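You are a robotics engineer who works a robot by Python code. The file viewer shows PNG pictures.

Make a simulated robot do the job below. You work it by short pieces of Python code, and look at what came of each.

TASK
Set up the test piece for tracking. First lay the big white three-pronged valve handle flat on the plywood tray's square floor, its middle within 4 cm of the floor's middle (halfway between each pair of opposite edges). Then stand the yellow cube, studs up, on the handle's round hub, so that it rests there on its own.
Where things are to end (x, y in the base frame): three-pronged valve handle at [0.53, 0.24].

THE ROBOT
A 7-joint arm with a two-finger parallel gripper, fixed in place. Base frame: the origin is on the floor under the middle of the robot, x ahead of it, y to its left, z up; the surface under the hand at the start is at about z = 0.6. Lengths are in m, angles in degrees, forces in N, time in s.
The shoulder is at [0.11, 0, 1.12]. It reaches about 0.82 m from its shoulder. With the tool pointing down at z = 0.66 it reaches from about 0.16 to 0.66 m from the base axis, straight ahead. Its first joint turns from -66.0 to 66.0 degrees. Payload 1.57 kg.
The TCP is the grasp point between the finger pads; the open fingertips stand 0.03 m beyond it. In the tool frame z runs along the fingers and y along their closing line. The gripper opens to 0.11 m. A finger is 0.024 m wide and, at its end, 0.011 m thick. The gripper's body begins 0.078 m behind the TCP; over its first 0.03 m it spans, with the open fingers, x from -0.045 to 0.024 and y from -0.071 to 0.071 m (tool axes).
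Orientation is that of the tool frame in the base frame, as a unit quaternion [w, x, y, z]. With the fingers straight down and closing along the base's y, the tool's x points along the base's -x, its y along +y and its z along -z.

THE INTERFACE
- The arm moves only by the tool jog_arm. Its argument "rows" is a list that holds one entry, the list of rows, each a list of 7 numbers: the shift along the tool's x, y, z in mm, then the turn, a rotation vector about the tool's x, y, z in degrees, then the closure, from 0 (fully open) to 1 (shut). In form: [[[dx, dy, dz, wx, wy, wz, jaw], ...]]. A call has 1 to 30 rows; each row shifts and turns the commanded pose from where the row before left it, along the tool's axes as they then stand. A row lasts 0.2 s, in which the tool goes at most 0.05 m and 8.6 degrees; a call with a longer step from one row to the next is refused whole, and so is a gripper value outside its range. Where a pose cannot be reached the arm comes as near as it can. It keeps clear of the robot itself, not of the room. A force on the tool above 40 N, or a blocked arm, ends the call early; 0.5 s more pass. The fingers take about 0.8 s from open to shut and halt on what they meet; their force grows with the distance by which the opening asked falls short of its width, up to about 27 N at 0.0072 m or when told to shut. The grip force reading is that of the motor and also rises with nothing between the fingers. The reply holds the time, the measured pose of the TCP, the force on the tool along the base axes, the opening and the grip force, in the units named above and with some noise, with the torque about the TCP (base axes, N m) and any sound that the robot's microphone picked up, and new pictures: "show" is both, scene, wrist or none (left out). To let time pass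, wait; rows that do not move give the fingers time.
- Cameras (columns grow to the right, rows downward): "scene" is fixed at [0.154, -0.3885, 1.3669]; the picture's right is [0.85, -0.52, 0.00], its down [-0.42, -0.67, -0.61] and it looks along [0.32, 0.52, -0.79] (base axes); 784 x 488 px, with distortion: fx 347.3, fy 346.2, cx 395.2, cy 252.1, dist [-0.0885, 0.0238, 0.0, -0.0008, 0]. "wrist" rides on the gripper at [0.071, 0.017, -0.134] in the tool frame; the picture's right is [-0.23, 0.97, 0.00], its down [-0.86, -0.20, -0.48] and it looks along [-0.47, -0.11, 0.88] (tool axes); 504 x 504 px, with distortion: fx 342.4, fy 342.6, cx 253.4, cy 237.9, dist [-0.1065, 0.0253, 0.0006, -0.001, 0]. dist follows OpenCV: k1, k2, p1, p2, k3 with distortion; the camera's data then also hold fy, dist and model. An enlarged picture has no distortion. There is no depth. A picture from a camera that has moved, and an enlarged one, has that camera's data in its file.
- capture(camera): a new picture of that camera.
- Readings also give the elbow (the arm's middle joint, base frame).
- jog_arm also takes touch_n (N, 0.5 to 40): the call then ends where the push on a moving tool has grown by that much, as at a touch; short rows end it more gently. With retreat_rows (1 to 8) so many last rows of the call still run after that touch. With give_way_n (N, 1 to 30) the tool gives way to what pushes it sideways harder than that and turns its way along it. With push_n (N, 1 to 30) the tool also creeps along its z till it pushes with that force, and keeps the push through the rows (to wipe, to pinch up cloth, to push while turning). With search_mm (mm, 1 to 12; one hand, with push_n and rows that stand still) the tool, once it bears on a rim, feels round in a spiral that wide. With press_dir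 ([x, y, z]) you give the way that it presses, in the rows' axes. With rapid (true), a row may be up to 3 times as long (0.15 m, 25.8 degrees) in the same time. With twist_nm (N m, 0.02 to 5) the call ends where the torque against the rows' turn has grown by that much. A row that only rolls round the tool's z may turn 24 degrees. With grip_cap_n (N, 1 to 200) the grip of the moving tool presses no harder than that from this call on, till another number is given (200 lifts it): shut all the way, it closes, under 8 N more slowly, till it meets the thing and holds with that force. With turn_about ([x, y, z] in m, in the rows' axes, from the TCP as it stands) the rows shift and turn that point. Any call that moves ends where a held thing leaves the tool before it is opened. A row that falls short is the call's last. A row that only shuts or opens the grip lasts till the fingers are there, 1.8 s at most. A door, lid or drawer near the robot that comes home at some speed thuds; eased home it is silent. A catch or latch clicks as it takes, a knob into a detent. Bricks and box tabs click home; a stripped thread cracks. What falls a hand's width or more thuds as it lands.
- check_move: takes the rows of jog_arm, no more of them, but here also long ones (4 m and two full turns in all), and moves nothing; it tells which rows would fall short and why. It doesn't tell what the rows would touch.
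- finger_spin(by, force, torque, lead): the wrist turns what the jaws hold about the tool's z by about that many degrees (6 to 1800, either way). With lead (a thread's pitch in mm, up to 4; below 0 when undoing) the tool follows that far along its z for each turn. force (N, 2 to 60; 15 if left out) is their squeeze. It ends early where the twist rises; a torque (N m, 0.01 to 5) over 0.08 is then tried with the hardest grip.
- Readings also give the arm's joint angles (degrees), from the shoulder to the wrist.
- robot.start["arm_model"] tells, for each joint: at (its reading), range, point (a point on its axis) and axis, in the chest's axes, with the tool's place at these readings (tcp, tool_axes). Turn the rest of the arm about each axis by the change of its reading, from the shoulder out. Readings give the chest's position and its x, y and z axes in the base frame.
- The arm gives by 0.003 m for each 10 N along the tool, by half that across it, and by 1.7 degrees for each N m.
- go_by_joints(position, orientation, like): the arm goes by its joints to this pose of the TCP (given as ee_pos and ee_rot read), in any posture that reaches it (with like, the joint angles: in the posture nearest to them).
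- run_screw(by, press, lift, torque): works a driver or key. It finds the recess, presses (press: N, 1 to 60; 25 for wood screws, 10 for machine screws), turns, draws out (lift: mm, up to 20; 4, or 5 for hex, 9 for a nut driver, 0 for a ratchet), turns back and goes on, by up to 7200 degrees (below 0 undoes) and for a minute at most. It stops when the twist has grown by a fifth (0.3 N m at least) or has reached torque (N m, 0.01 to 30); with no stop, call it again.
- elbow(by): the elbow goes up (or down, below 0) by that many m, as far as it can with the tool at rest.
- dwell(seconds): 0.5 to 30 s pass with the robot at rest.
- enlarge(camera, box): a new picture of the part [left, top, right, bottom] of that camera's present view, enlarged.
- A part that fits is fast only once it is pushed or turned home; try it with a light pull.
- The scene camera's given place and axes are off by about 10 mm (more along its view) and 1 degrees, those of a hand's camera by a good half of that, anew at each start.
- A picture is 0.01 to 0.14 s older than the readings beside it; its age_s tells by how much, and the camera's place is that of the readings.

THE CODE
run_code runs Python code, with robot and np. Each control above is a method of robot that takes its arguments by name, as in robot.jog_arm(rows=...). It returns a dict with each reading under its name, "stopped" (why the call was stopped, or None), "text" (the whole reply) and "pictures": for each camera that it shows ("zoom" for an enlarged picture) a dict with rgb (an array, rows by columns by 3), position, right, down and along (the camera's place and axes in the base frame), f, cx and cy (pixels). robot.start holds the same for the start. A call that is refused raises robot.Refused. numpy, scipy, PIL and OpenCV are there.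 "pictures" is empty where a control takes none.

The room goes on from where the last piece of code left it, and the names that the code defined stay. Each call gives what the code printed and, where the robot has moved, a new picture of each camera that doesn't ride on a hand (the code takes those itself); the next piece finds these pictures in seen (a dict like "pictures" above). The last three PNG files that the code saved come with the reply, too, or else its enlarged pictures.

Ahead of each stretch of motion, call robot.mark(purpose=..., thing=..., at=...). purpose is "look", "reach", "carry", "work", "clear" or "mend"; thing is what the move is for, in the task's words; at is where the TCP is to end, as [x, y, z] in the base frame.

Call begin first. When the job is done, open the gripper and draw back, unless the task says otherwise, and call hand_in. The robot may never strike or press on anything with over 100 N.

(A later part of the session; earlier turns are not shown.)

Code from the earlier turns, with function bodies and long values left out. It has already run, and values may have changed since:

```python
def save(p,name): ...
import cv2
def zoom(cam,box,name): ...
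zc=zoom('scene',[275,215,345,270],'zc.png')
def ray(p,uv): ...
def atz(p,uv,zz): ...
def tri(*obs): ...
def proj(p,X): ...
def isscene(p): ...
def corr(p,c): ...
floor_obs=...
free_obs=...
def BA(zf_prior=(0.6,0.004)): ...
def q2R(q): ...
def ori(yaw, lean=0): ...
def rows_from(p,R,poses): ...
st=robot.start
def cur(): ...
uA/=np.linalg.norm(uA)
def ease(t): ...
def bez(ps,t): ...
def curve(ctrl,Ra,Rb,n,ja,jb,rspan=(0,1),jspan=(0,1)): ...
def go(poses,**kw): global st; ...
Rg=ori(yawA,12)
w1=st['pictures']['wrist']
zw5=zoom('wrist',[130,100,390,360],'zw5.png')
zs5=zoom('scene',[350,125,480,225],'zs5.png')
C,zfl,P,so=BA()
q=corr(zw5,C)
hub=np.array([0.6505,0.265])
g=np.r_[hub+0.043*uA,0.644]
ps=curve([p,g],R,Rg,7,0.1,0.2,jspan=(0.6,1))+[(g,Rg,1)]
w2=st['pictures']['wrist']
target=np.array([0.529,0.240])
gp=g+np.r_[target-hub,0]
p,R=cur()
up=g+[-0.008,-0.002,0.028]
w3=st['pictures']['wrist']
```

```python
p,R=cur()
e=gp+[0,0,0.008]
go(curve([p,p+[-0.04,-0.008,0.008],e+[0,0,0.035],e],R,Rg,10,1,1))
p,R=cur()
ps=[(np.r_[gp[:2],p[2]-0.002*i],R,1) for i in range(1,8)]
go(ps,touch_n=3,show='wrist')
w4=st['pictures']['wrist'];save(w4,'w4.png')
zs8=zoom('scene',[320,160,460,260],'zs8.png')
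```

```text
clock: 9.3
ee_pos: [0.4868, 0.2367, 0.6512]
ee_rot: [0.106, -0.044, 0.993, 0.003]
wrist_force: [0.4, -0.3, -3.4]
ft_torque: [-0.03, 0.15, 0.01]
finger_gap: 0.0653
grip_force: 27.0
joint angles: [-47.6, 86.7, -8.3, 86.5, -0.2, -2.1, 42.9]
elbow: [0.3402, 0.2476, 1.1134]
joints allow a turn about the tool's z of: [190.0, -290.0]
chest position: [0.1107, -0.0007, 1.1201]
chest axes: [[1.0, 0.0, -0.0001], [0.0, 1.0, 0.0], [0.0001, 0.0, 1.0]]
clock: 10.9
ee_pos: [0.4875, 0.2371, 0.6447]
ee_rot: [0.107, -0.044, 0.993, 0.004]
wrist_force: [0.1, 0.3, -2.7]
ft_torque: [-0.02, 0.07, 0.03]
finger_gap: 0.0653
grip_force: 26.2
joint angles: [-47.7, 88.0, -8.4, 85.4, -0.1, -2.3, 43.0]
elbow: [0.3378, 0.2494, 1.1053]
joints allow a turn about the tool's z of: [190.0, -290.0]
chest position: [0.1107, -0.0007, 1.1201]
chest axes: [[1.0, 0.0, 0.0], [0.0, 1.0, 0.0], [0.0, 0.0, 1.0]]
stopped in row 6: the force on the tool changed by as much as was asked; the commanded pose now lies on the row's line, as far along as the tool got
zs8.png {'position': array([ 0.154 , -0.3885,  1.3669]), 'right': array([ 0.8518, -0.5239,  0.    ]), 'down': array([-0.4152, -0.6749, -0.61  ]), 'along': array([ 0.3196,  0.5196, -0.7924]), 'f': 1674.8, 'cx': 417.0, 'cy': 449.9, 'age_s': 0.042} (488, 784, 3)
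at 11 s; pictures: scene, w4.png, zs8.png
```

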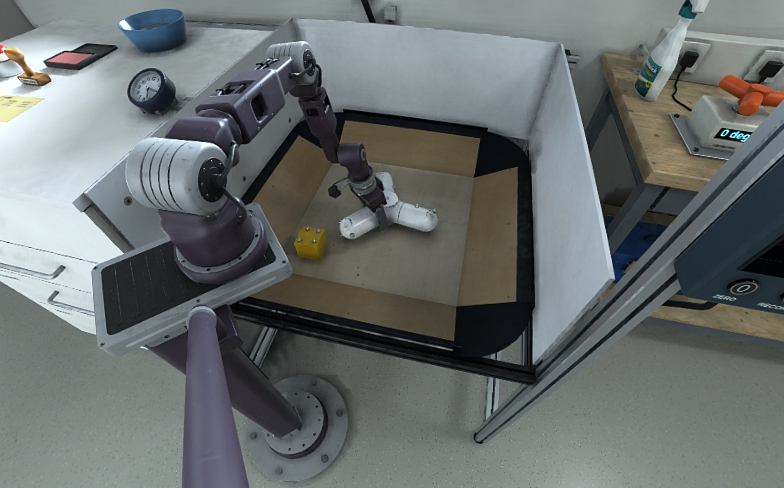

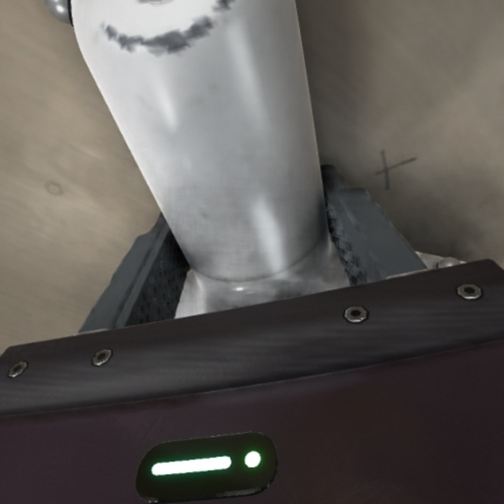

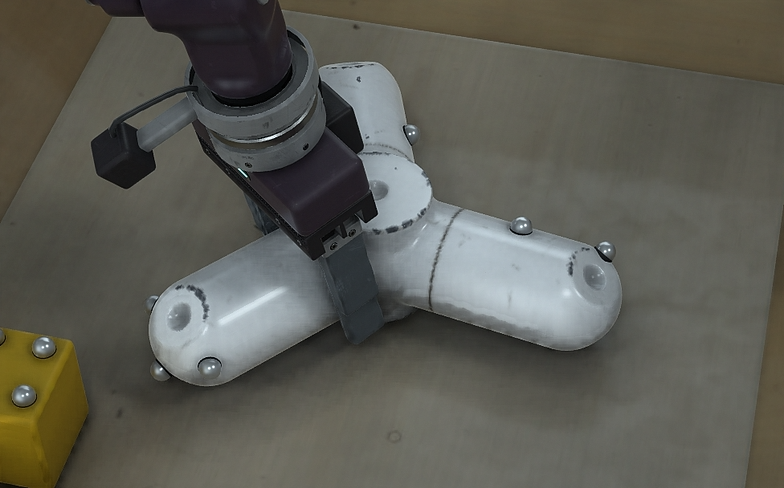

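```python
p,R=cur()
upz=p-0.085*R.apply([0,0,1])
robot.mark(purpose='clear',thing='three-pronged valve handle',at=[round(float(a),4) for a in upz])
go([(p,R,0.12)]+curve([p,upz],R,R,5,0.12,0.12),show='wrist')
w5=st['pictures']['wrist'];save(w5,'w5.png')
zw6=robot.enlarge(camera='wrist',box=[170,160,370,360])['pictures']['zoom']
cube=np.array([0.2866,0.2425]);Rc=ori(-44.8)
gc=np.r_[cube,0.643];prec=np.r_[cube,0.735]
robot.mark(purpose='reach',thing='yellow cube',at=[round(float(a),4) for a in gc])
p,R=cur()
go(curve([p,p+[-0.02,0,0.04],prec+[0,0,0.05],prec],R,Rc,12,0.12,0.1),show='wrist')
w6=st['pictures']['wrist'];save(w6,'w6.png');save(zw6,'zw6.png')
zs9=zoom('scene',[320,160,460,260],'zs9.png')
```

```text
clock: 12.9
ee_pos: [0.4694, 0.2341, 0.727]
ee_rot: [0.108, -0.044, 0.993, 0.006]
wrist_force: [0.2, -0.1, -0.8]
ft_torque: [-0.01, 0.01, 0.04]
finger_gap: 0.0964
grip_force: 0.0
joint angles: [-49.7, 73.6, -8.5, 101.0, 2.3, -3.5, 40.5]
elbow: [0.3275, 0.2496, 1.1882]
joints allow a turn about the tool's z of: [200.0, -280.0]
chest position: [0.1107, -0.0007, 1.1201]
chest axes: [[1.0, 0.0, 0.0], [0.0, 1.0, 0.0], [0.0, 0.0, 1.0]]
clock: 15.8
ee_pos: [0.2866, 0.2436, 0.7355]
ee_rot: [0.0, 0.383, 0.924, -0.001]
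wrist_force: [1.0, -0.3, 0.6]
ft_torque: [-0.02, -0.03, 0.02]
finger_gap: 0.0994
grip_force: 0.0
joint angles: [-57.8, 68.8, 4.2, 116.6, 37.1, -6.5, 67.4]
elbow: [0.2837, 0.2752, 1.2191]
joints allow a turn about the tool's z of: [170.0, -290.0]
chest position: [0.1107, -0.0007, 1.1201]
chest axes: [[1.0, 0.0, 0.0], [0.0, 1.0, 0.0], [0.0, 0.0, 1.0]]
zs9.png {'position': array([ 0.154 , -0.3885,  1.3669]), 'right': array([ 0.8517, -0.524 ,  0.    ]), 'down': array([-0.4152, -0.6749, -0.61  ]), 'along': array([ 0.3196,  0.5196, -0.7924]), 'f': 1674.8, 'cx': 417.0, 'cy': 449.9, 'age_s': 0.052} (488, 784, 3)
at 16 s; pictures: scene, w6.png, zw6.png, zs9.png
```

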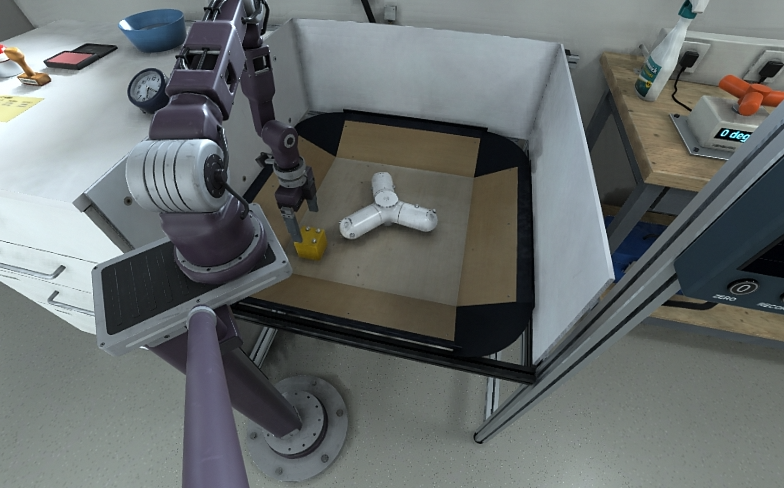

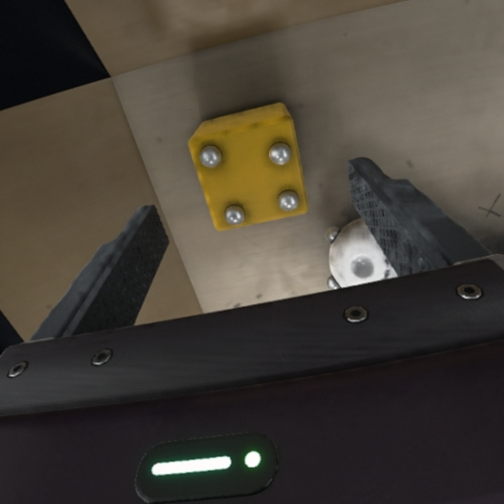

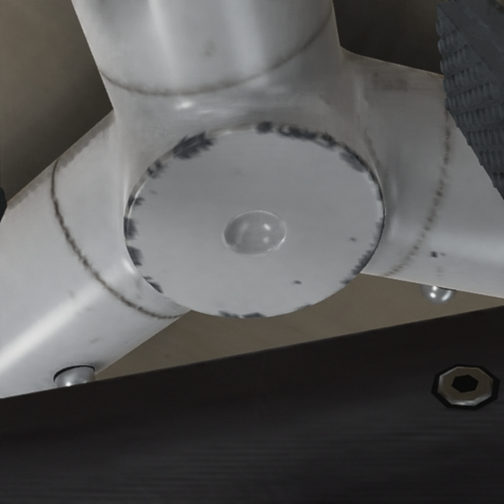

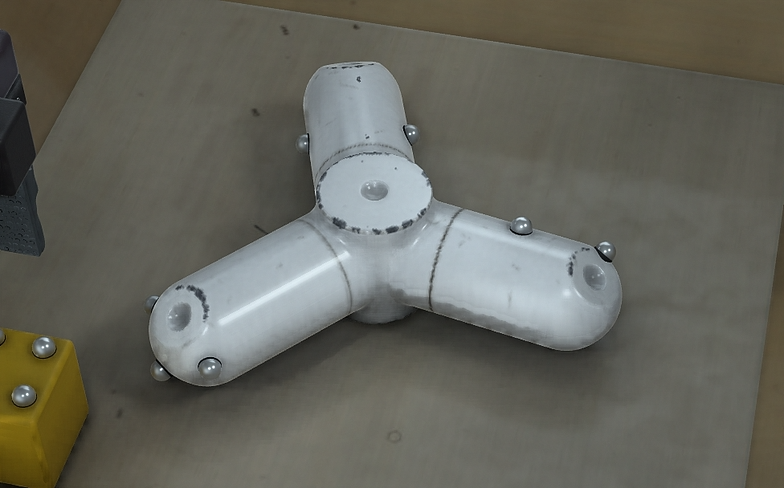

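```python
zw7=zoom('wrist',[165,85,330,250],'zw7.png')
zs10=zoom('scene',[265,190,365,270],'zs10.png')
floor_obs['cW']=[(w6,(110.5,77))]
floor_obs['X1'].append((w6,(492,209)))
floor_obs['X1'].append((w4,(385,168)))
floor_obs['o'].append((w4,(54,188)))
free_obs['ca'].append((w6,(280,154)));free_obs['cb'].append((w6,(288.5,201)));free_obs['cd'].append((w6,(234,215)))
free_obs['cc']=[(w6,(210.5,156)),(zc,(298,218))]
free_obs['hub2']=[(zw6,(255,232)),(zs9,(374,189.5))]
C,zfl,P,so=BA()
print(C,zfl,so.cost,np.abs(so.fun).max())
for k in ['hub','hub2','cS','cN','cE','cW','ca','cb','cc','cd']:print(k,P[k])
print('floor middle',np.mean([P[k] for k in('cS','cN','cE','cW')],0))
q=corr(zw6,C)
rim=np.array([atz(q,uv,P['hub2'][2]) for uv in[(123,230),(384,215),(255,123),(255,319),(160,155),(345,145),(160,294),(350,282)]])
def circ(pts):
    A=np.c_[2*pts[:,:2],np.ones(len(pts))];s_=np.linalg.lstsq(A,(pts[:,:2]**2).sum(1),rcond=None)[0];return s_[:2],np.sqrt(s_[2]+s_[:2]@s_[:2])
print(circ(rim))
```

```text
zw7.png {'position': array([0.2484, 0.3058, 0.8699]), 'right': array([ 0.8483,  0.5294, -0.0023]), 'down': array([ 0.4655, -0.7441,  0.4792]), 'along': array([ 0.252 , -0.4076, -0.8777]), 'f': 1017.0, 'cx': 269.7, 'cy': 467.3, 'age_s': 0.043} (504, 504, 3)
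zs10.png {'position': array([ 0.154 , -0.3885,  1.3669]), 'right': array([ 0.8517, -0.524 ,  0.    ]), 'down': array([-0.4152, -0.6749, -0.61  ]), 'along': array([ 0.3196,  0.5196, -0.7924]), 'f': 2086.0, 'cx': 879.2, 'cy': 379.4, 'age_s': 0.052} (488, 784, 3)
[ 0.0022 -0.003  -0.0152  0.0025  0.0136  0.0033  0.0023  0.0029  0.0019
 -0.0054 -0.0144  0.0035] 0.5985464626206994 39.24072755599368 3.3132241572618195
hub [0.6522 0.2647 0.6802]
hub2 [0.5297 0.2407 0.6798]
cS [ 0.5205 -0.1193  0.5985]
cN [0.5296 0.5973 0.5985]
cE [0.8871 0.2458 0.5985]
cW [0.1652 0.2351 0.5985]
ca [0.2921 0.2645 0.6665]
cb [0.3127 0.2424 0.6685]
cc [0.2569 0.2413 0.6663]
cd [0.2886 0.2155 0.6676]
floor middle [0.5256 0.2397 0.5985]
(array([0.5291, 0.2403]), np.float64(0.035163140053622643))
at 16 s; pictures: zw7.png, zs10.png
```

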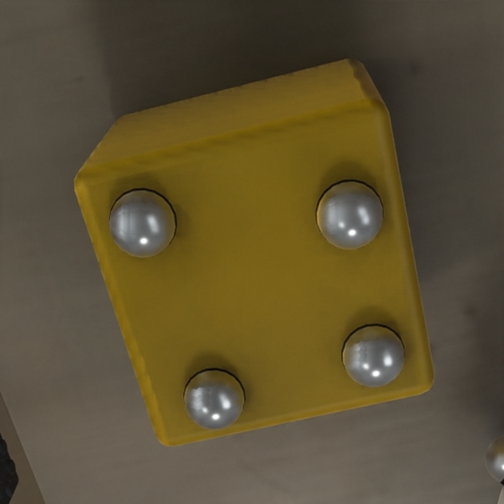

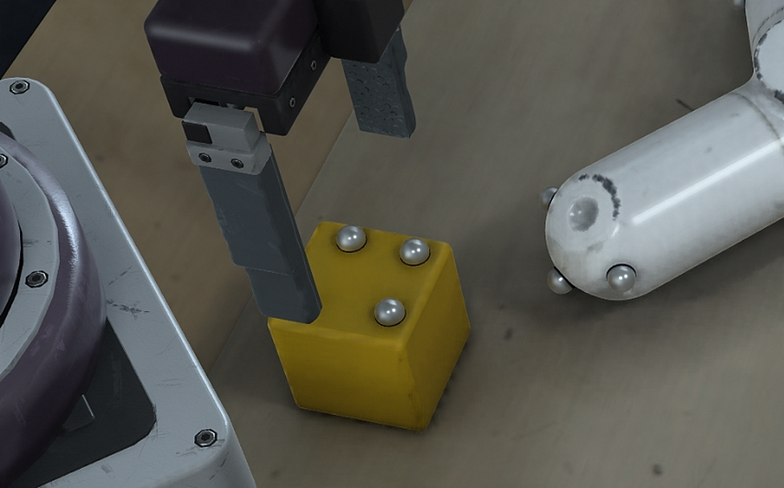

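```python
q=corr(zw7,C);qs=corr(zc,C)
cw=[(72,178),(387,100),(437,392),(163,449)]
cs=[(251,243),(330,99),(519,130),(448,279)]
A=np.array([tri((q,a),(qs,b))[0] for a,b in zip(cw,cs)]);print(A,A.mean(0))
for Q,pts in((q,cw),(qs,cs)):
    B=np.array([atz(Q,a,0.663) for a in pts]);print(B.mean(0))
    d=np.roll(B,-1,0)-B;print(np.linalg.norm(d,axis=1),np.degrees(np.arctan2(d[:,1],d[:,0])))
```

```text
[[0.2408 0.2413 0.6642]
 [0.2856 0.2862 0.6615]
 [0.33   0.2412 0.6635]
 [0.2856 0.1969 0.6643]] [0.2855 0.2414 0.6634]
[0.2861 0.2411 0.663 ]
[0.0642 0.0636 0.0636 0.0634] [  44.9702  -45.366  -135.1498  135.252 ]
[0.285  0.2416 0.663 ]
[0.0607 0.0625 0.0615 0.0632] [  44.0998  -43.8255 -135.2271  135.363 ]
at 16 s; pictures: none, as the robot has not moved
```

```python
gc=np.array([0.2858,0.2413,0.645]);Rc=ori(-45)
robot.mark(purpose='reach',thing='yellow cube',at=[float(a) for a in gc])
p,R=cur()
go(curve([p,gc],R,Rc,7,0.1,0.2,jspan=(0.6,1))+[(gc,Rc,1)],show='wrist')
w7=st['pictures']['wrist'];save(w7,'w7.png');pg,Rg2=cur()
zs11=zoom('scene',[265,195,365,275],'zs11.png')
```

```text
clock: 18.8
ee_pos: [0.2854, 0.2415, 0.6442]
ee_rot: [0.0, 0.382, 0.924, 0.0]
wrist_force: [-0.2, -0.2, 0.1]
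ft_torque: [-0.01, -0.01, -0.03]
finger_gap: 0.0646
grip_force: 27.1
joint angles: [-55.6, 84.6, 6.5, 104.6, 35.4, -11.3, 66.3]
elbow: [0.2954, 0.278, 1.1277]
joints allow a turn about the tool's z of: [190.0, -280.0]
chest position: [0.1107, -0.0007, 1.1201]
chest axes: [[1.0, 0.0, 0.0], [0.0, 1.0, 0.0], [0.0, 0.0, 1.0]]
zs11.png {'position': array([ 0.154 , -0.3885,  1.3669]), 'right': array([ 0.8518, -0.5239,  0.    ]), 'down': array([-0.4152, -0.6749, -0.61  ]), 'along': array([ 0.3196,  0.5196, -0.7924]), 'f': 2086.0, 'cx': 879.2, 'cy': 348.6, 'age_s': 0.028} (488, 784, 3)
at 19 s; pictures: scene, w7.png, zs11.png
```

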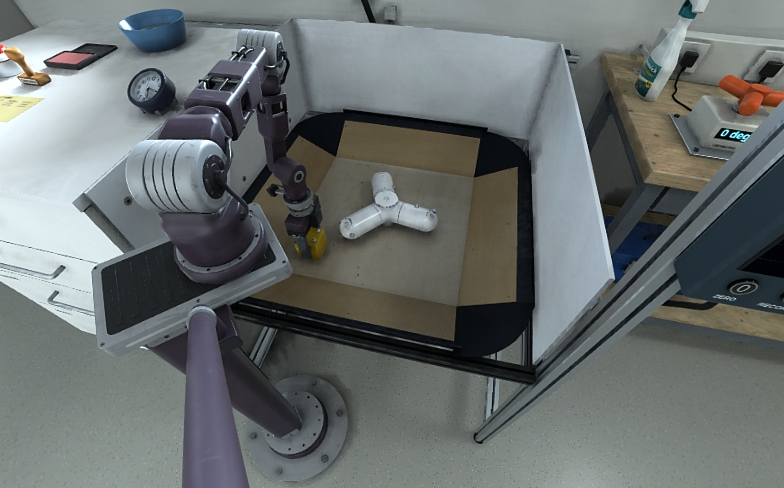

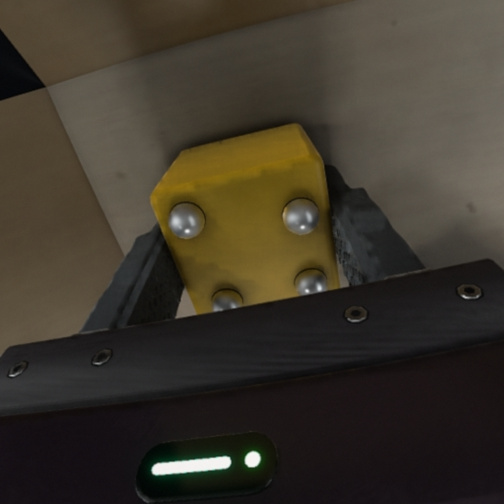

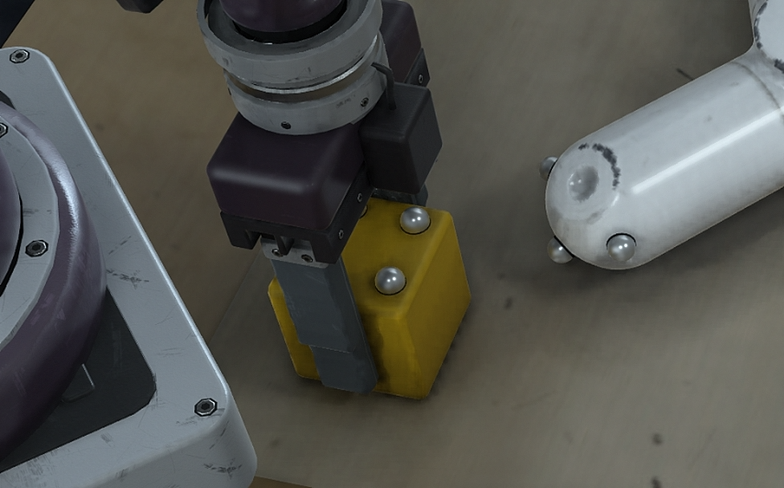

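```python
hub2=np.array([0.5293,0.2404])
place=np.r_[hub2+(pg[:2]-gc[:2]),pg[2]+0.081]
robot.mark(purpose='carry',thing='yellow cube',at=[round(float(a),4) for a in place])
p,R=cur();e=place+[0,0,0.011]
ps=curve([p,p+[0,0,0.12],p+[0.0,0,0.17],e+[0,0,0.085],e],R,Rc,16,1,1)
for a in ps: print(a[0])
ok=all(a[0][2]-0.045>0.69 for a in ps if a[0][0]+0.046>0.36);print(ok)
chk=robot.check_move(rows=[rows_from(p,R,ps)])['text'];print(chk)
if ok and 'every row' in chk:
    go(ps,show='wrist')
    w8=st['pictures']['wrist'];save(w8,'w8.png')
    zs12=zoom('scene',[340,160,430,230],'zs12.png')
```

```text
[0.2854 0.2415 0.6484]
[0.2854 0.2415 0.6603]
[0.2858 0.2415 0.6787]
[0.2877 0.2415 0.7025]
[0.2939 0.2415 0.73  ]
[0.3095 0.2414 0.7573]
[0.3359 0.2413 0.7779]
[0.3686 0.2412 0.7898]
[0.4031 0.2411 0.7946]
[0.4368 0.2409 0.794 ]
[0.4679 0.2408 0.7888]
[0.4946 0.2407 0.7795]
[0.5145 0.2407 0.7664]
[0.5255 0.2406 0.7518]
[0.5287 0.2406 0.7404]
[0.5289 0.2406 0.7362]
True
every row is in reach
clock: 22.5
ee_pos: [0.5284, 0.2395, 0.7361]
ee_rot: [0.0, 0.382, 0.924, 0.0]
wrist_force: [0.3, 0.0, -0.7]
ft_torque: [-0.01, 0.01, 0.02]
finger_gap: 0.0646
grip_force: 26.8
joint angles: [-39.6, 78.2, -8.7, 69.5, 15.7, 33.4, 69.5]
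elbow: [0.3701, 0.2089, 1.1638]
joints allow a turn about the tool's z of: [120.0, -300.0]
chest position: [0.1107, -0.0007, 1.1201]
chest axes: [[1.0, 0.0, 0.0], [0.0, 1.0, 0.0], [0.0, 0.0, 1.0]]
zs12.png {'position': array([ 0.154 , -0.3885,  1.3669]), 'right': array([ 0.8517, -0.524 ,  0.    ]), 'down': array([-0.4152, -0.6749, -0.61  ]), 'along': array([ 0.3196,  0.5196, -0.7924]), 'f': 2390.2, 'cx': 462.8, 'cy': 640.8, 'age_s': 0.024} (488, 784, 3)
at 22 s; pictures: scene, w8.png, zs12.png
```

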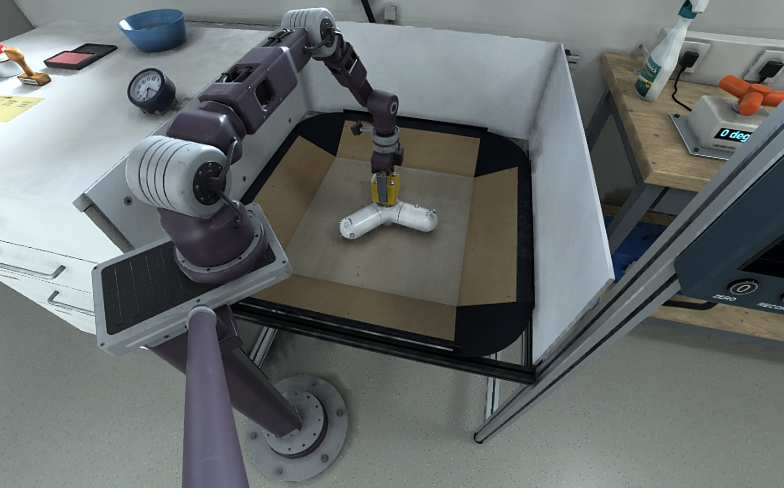

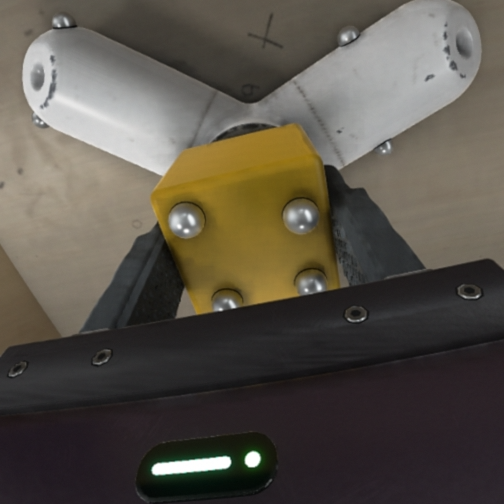

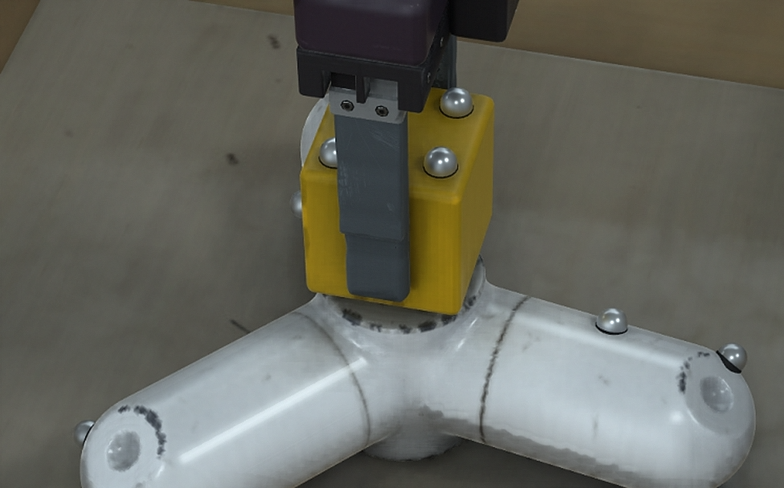

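```python
p,R=cur();zb=p[2]-(pg[2]-0.5995)
q=corr(zs12,C)
B=np.array([atz(q,uv,zb) for uv in[(306,291),(461,317),(493,221)]]);print(B,(B[0]+B[2])/2)
print('hub scene',atz(corr(zs9,C),(374,191),0.6805))
q=corr(w8,C)
print([np.linalg.norm(atz(q,uv,0.6805)[:2]-hub2) for uv in[(215,139),(245,123),(273,125)]])
print([atz(q,uv,zb)-np.r_[hub2,0] for uv in[(181,151),(301,123)]])
print(atz(q,(38,76),0.662),atz(q,(464,42),0.662))
```

```text
[[0.484  0.2403 0.6914]
 [0.5302 0.1941 0.6914]
 [0.5721 0.2354 0.6914]] [0.5281 0.2379 0.6914]
hub scene [0.5293 0.2395 0.6805]
[np.float64(0.035133209366838454), np.float64(0.03663327305714945), np.float64(0.036667152525290174)]
[array([-0.0454,  0.0002,  0.6914]), array([0.0001, 0.0451, 0.6914])]
[0.3897 0.2279 0.662 ] [0.5864 0.3693 0.662 ]
at 22 s; pictures: none, as the robot has not moved
```

```python
p,R=cur()
zs_=[0.003,0.006,0.008,0.0095,0.0105,0.0115,0.0125,0.0135,0.0145,0.0155,0.0165]
ps=[(np.r_[place[:2],p[2]-d],R,1) for d in zs_]
go(ps,touch_n=2.5,show='wrist')
w9=st['pictures']['wrist'];save(w9,'w9.png')
zs13=zoom('scene',[340,160,430,230],'zs13.png')
```

```text
clock: 24.5
ee_pos: [0.529, 0.2404, 0.7256]
ee_rot: [0.0, 0.382, 0.924, 0.0]
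wrist_force: [-1.4, -0.2, -0.7]
ft_torque: [-0.02, 0.0, 0.01]
finger_gap: 0.0646
grip_force: 26.9
joint angles: [-39.6, 80.0, -8.6, 67.7, 15.5, 33.3, 69.9]
elbow: [0.3718, 0.2126, 1.1522]
joints allow a turn about the tool's z of: [120.0, -300.0]
chest position: [0.1107, -0.0007, 1.1201]
chest axes: [[1.0, 0.0, 0.0], [0.0, 1.0, 0.0], [0.0, 0.0, 1.0]]
stopped in row 8: the force on the tool changed by as much as was asked; the commanded pose now lies on the row's line, as far along as the tool got
zs13.png {'position': array([ 0.154 , -0.3885,  1.3669]), 'right': array([ 0.8518, -0.5239,  0.    ]), 'down': array([-0.4152, -0.6749, -0.61  ]), 'along': array([ 0.3196,  0.5196, -0.7924]), 'f': 2390.2, 'cx': 462.8, 'cy': 640.8, 'age_s': 0.051} (488, 784, 3)
at 24 s; pictures: scene, w9.png, zs13.png
```

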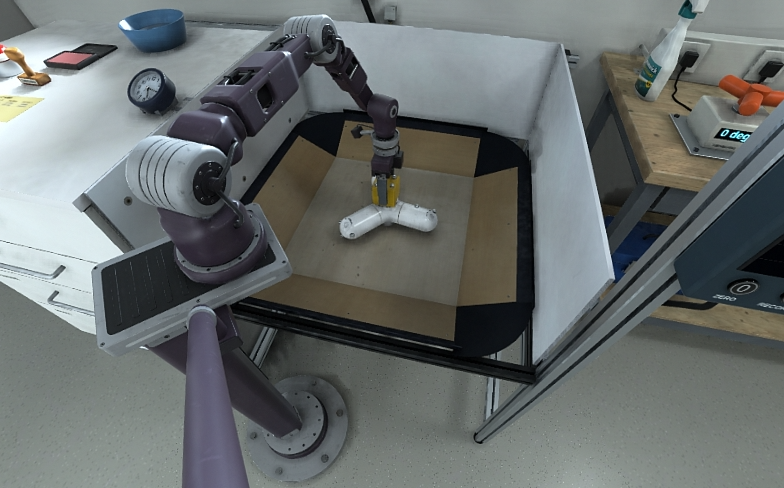

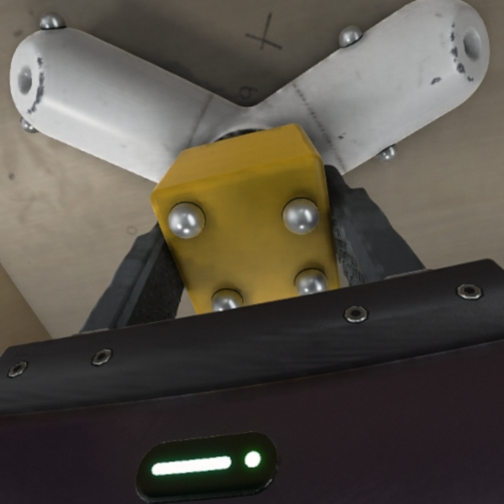

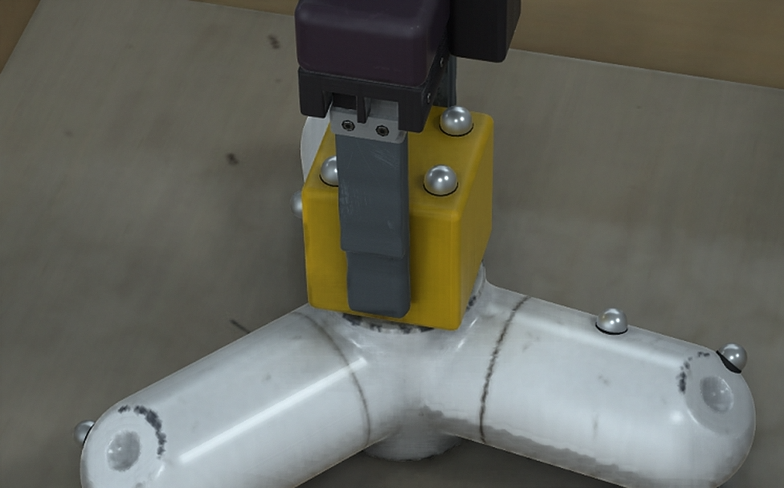

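```python
p,R=cur()
e=p+[0,0,0.15]
robot.mark(purpose='clear',thing='yellow cube',at=[round(float(a),4) for a in e])
go([(p,R,0)]+curve([p,e],R,R,8,0,0),show='wrist')
w10=st['pictures']['wrist'];save(w10,'w10.png')
zs14=zoom('scene',[320,155,460,255],'zs14.png')
```

```text
clock: 27.4
ee_pos: [0.5304, 0.2428, 0.8756]
ee_rot: [0.001, 0.382, 0.924, 0.001]
wrist_force: [-0.4, -0.3, 0.4]
ft_torque: [0.01, -0.02, 0.02]
finger_gap: 0.1097
grip_force: 0.1
joint angles: [-41.6, 59.5, -11.8, 77.2, 14.5, 44.7, 70.0]
elbow: [0.3395, 0.1963, 1.2676]
joints allow a turn about the tool's z of: [120.0, -300.0]
chest position: [0.1107, -0.0007, 1.1201]
chest axes: [[1.0, 0.0, 0.0], [0.0, 1.0, 0.0], [0.0, 0.0, 1.0]]
zs14.png {'position': array([ 0.154 , -0.3885,  1.3669]), 'right': array([ 0.8517, -0.524 ,  0.    ]), 'down': array([-0.4152, -0.6749, -0.61  ]), 'along': array([ 0.3196,  0.5196, -0.7924]), 'f': 1673.3, 'cx': 417.3, 'cy': 474.2, 'age_s': 0.044} (488, 784, 3)
at 27 s; pictures: scene, w10.png, zs14.png
```

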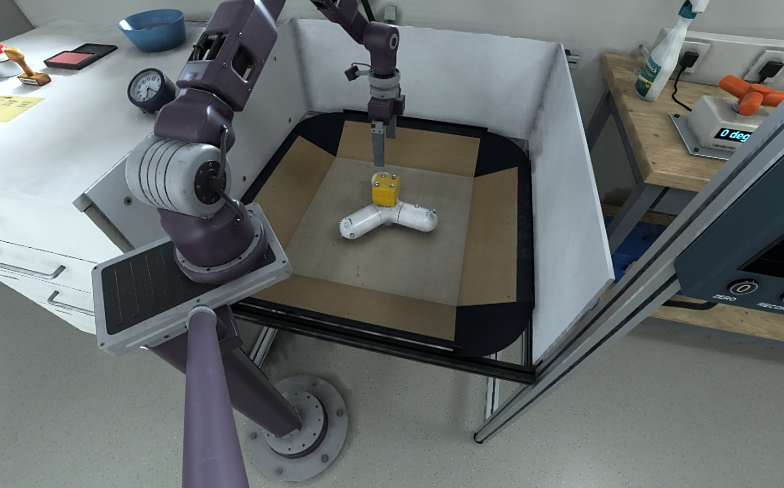

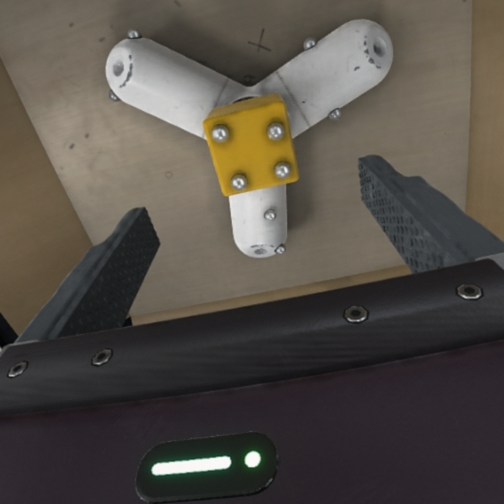

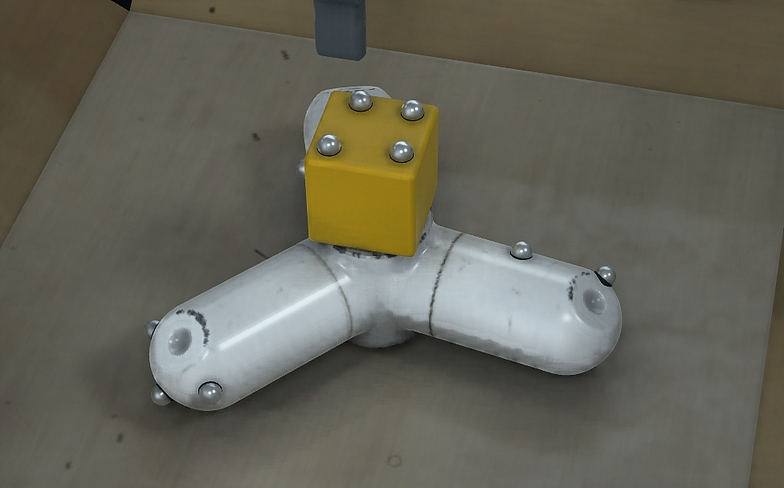

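```python
print(robot.dwell(seconds=1.5)['text'][:120])
zs15=zoom('scene',[320,155,460,255],'zs15.png')
a=cv2.cvtColor(zs14['rgb'][80:270,290:450],cv2.COLOR_RGB2GRAY).astype(np.float32);b=cv2.cvtColor(zs15['rgb'][80:270,290:450],cv2.COLOR_RGB2GRAY).astype(np.float32)
print(cv2.phaseCorrelate(a,b))
q=corr(w10,C);qs=corr(zs14,C)
A=np.array([tri((q,a),(qs,b))[0] for a,b in zip([(202,120),(285,101),(299,181),(221,196)],[(304,165),(331,91),(440,106),(415,179)])]);print(A,A.mean(0))
```

```text
clock: 28.9
ee_pos: [0.5304, 0.2428, 0.8755]
ee_rot: [0.0, 0.382, 0.924, 0.0]
wrist_force: [0.0, -0.1, 0.8]
mean force: 
zs15.png {'position': array([ 0.154 , -0.3885,  1.3669]), 'right': array([ 0.8518, -0.5239,  0.    ]), 'down': array([-0.4152, -0.6749, -0.61  ]), 'along': array([ 0.3196,  0.5196, -0.7924]), 'f': 1673.3, 'cx': 417.3, 'cy': 474.2, 'age_s': 0.049} (488, 784, 3)
((0.007654195191904023, -0.005308900142665607), 0.9944385326157014)
[[0.4841 0.2411 0.7405]
 [0.5293 0.2863 0.7423]
 [0.5744 0.2402 0.7437]
 [0.5276 0.195  0.7443]] [0.5289 0.2406 0.7427]
at 29 s; pictures: scene, zs15.png
```

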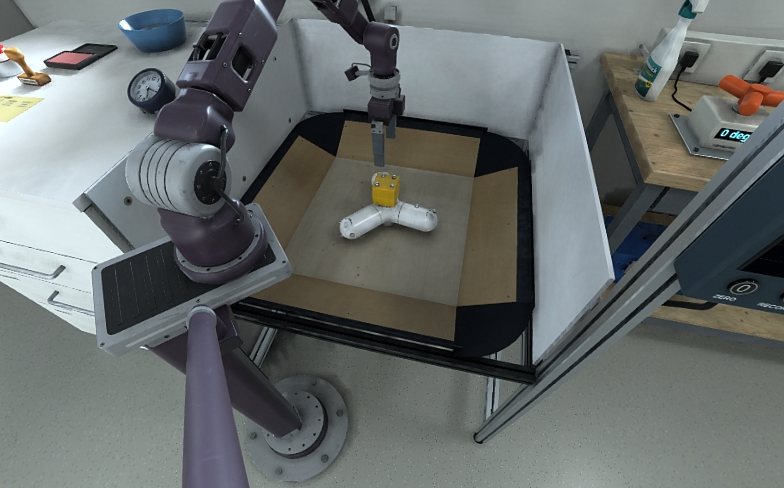

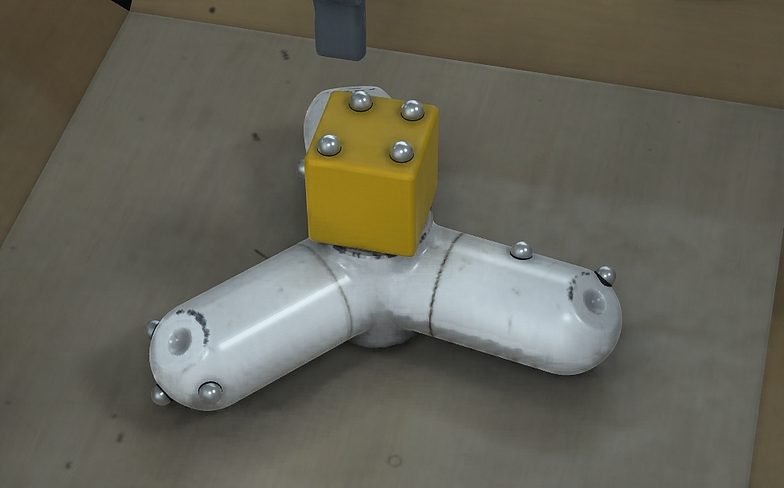

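Request:
hand_in()

```text
Handed in.
```

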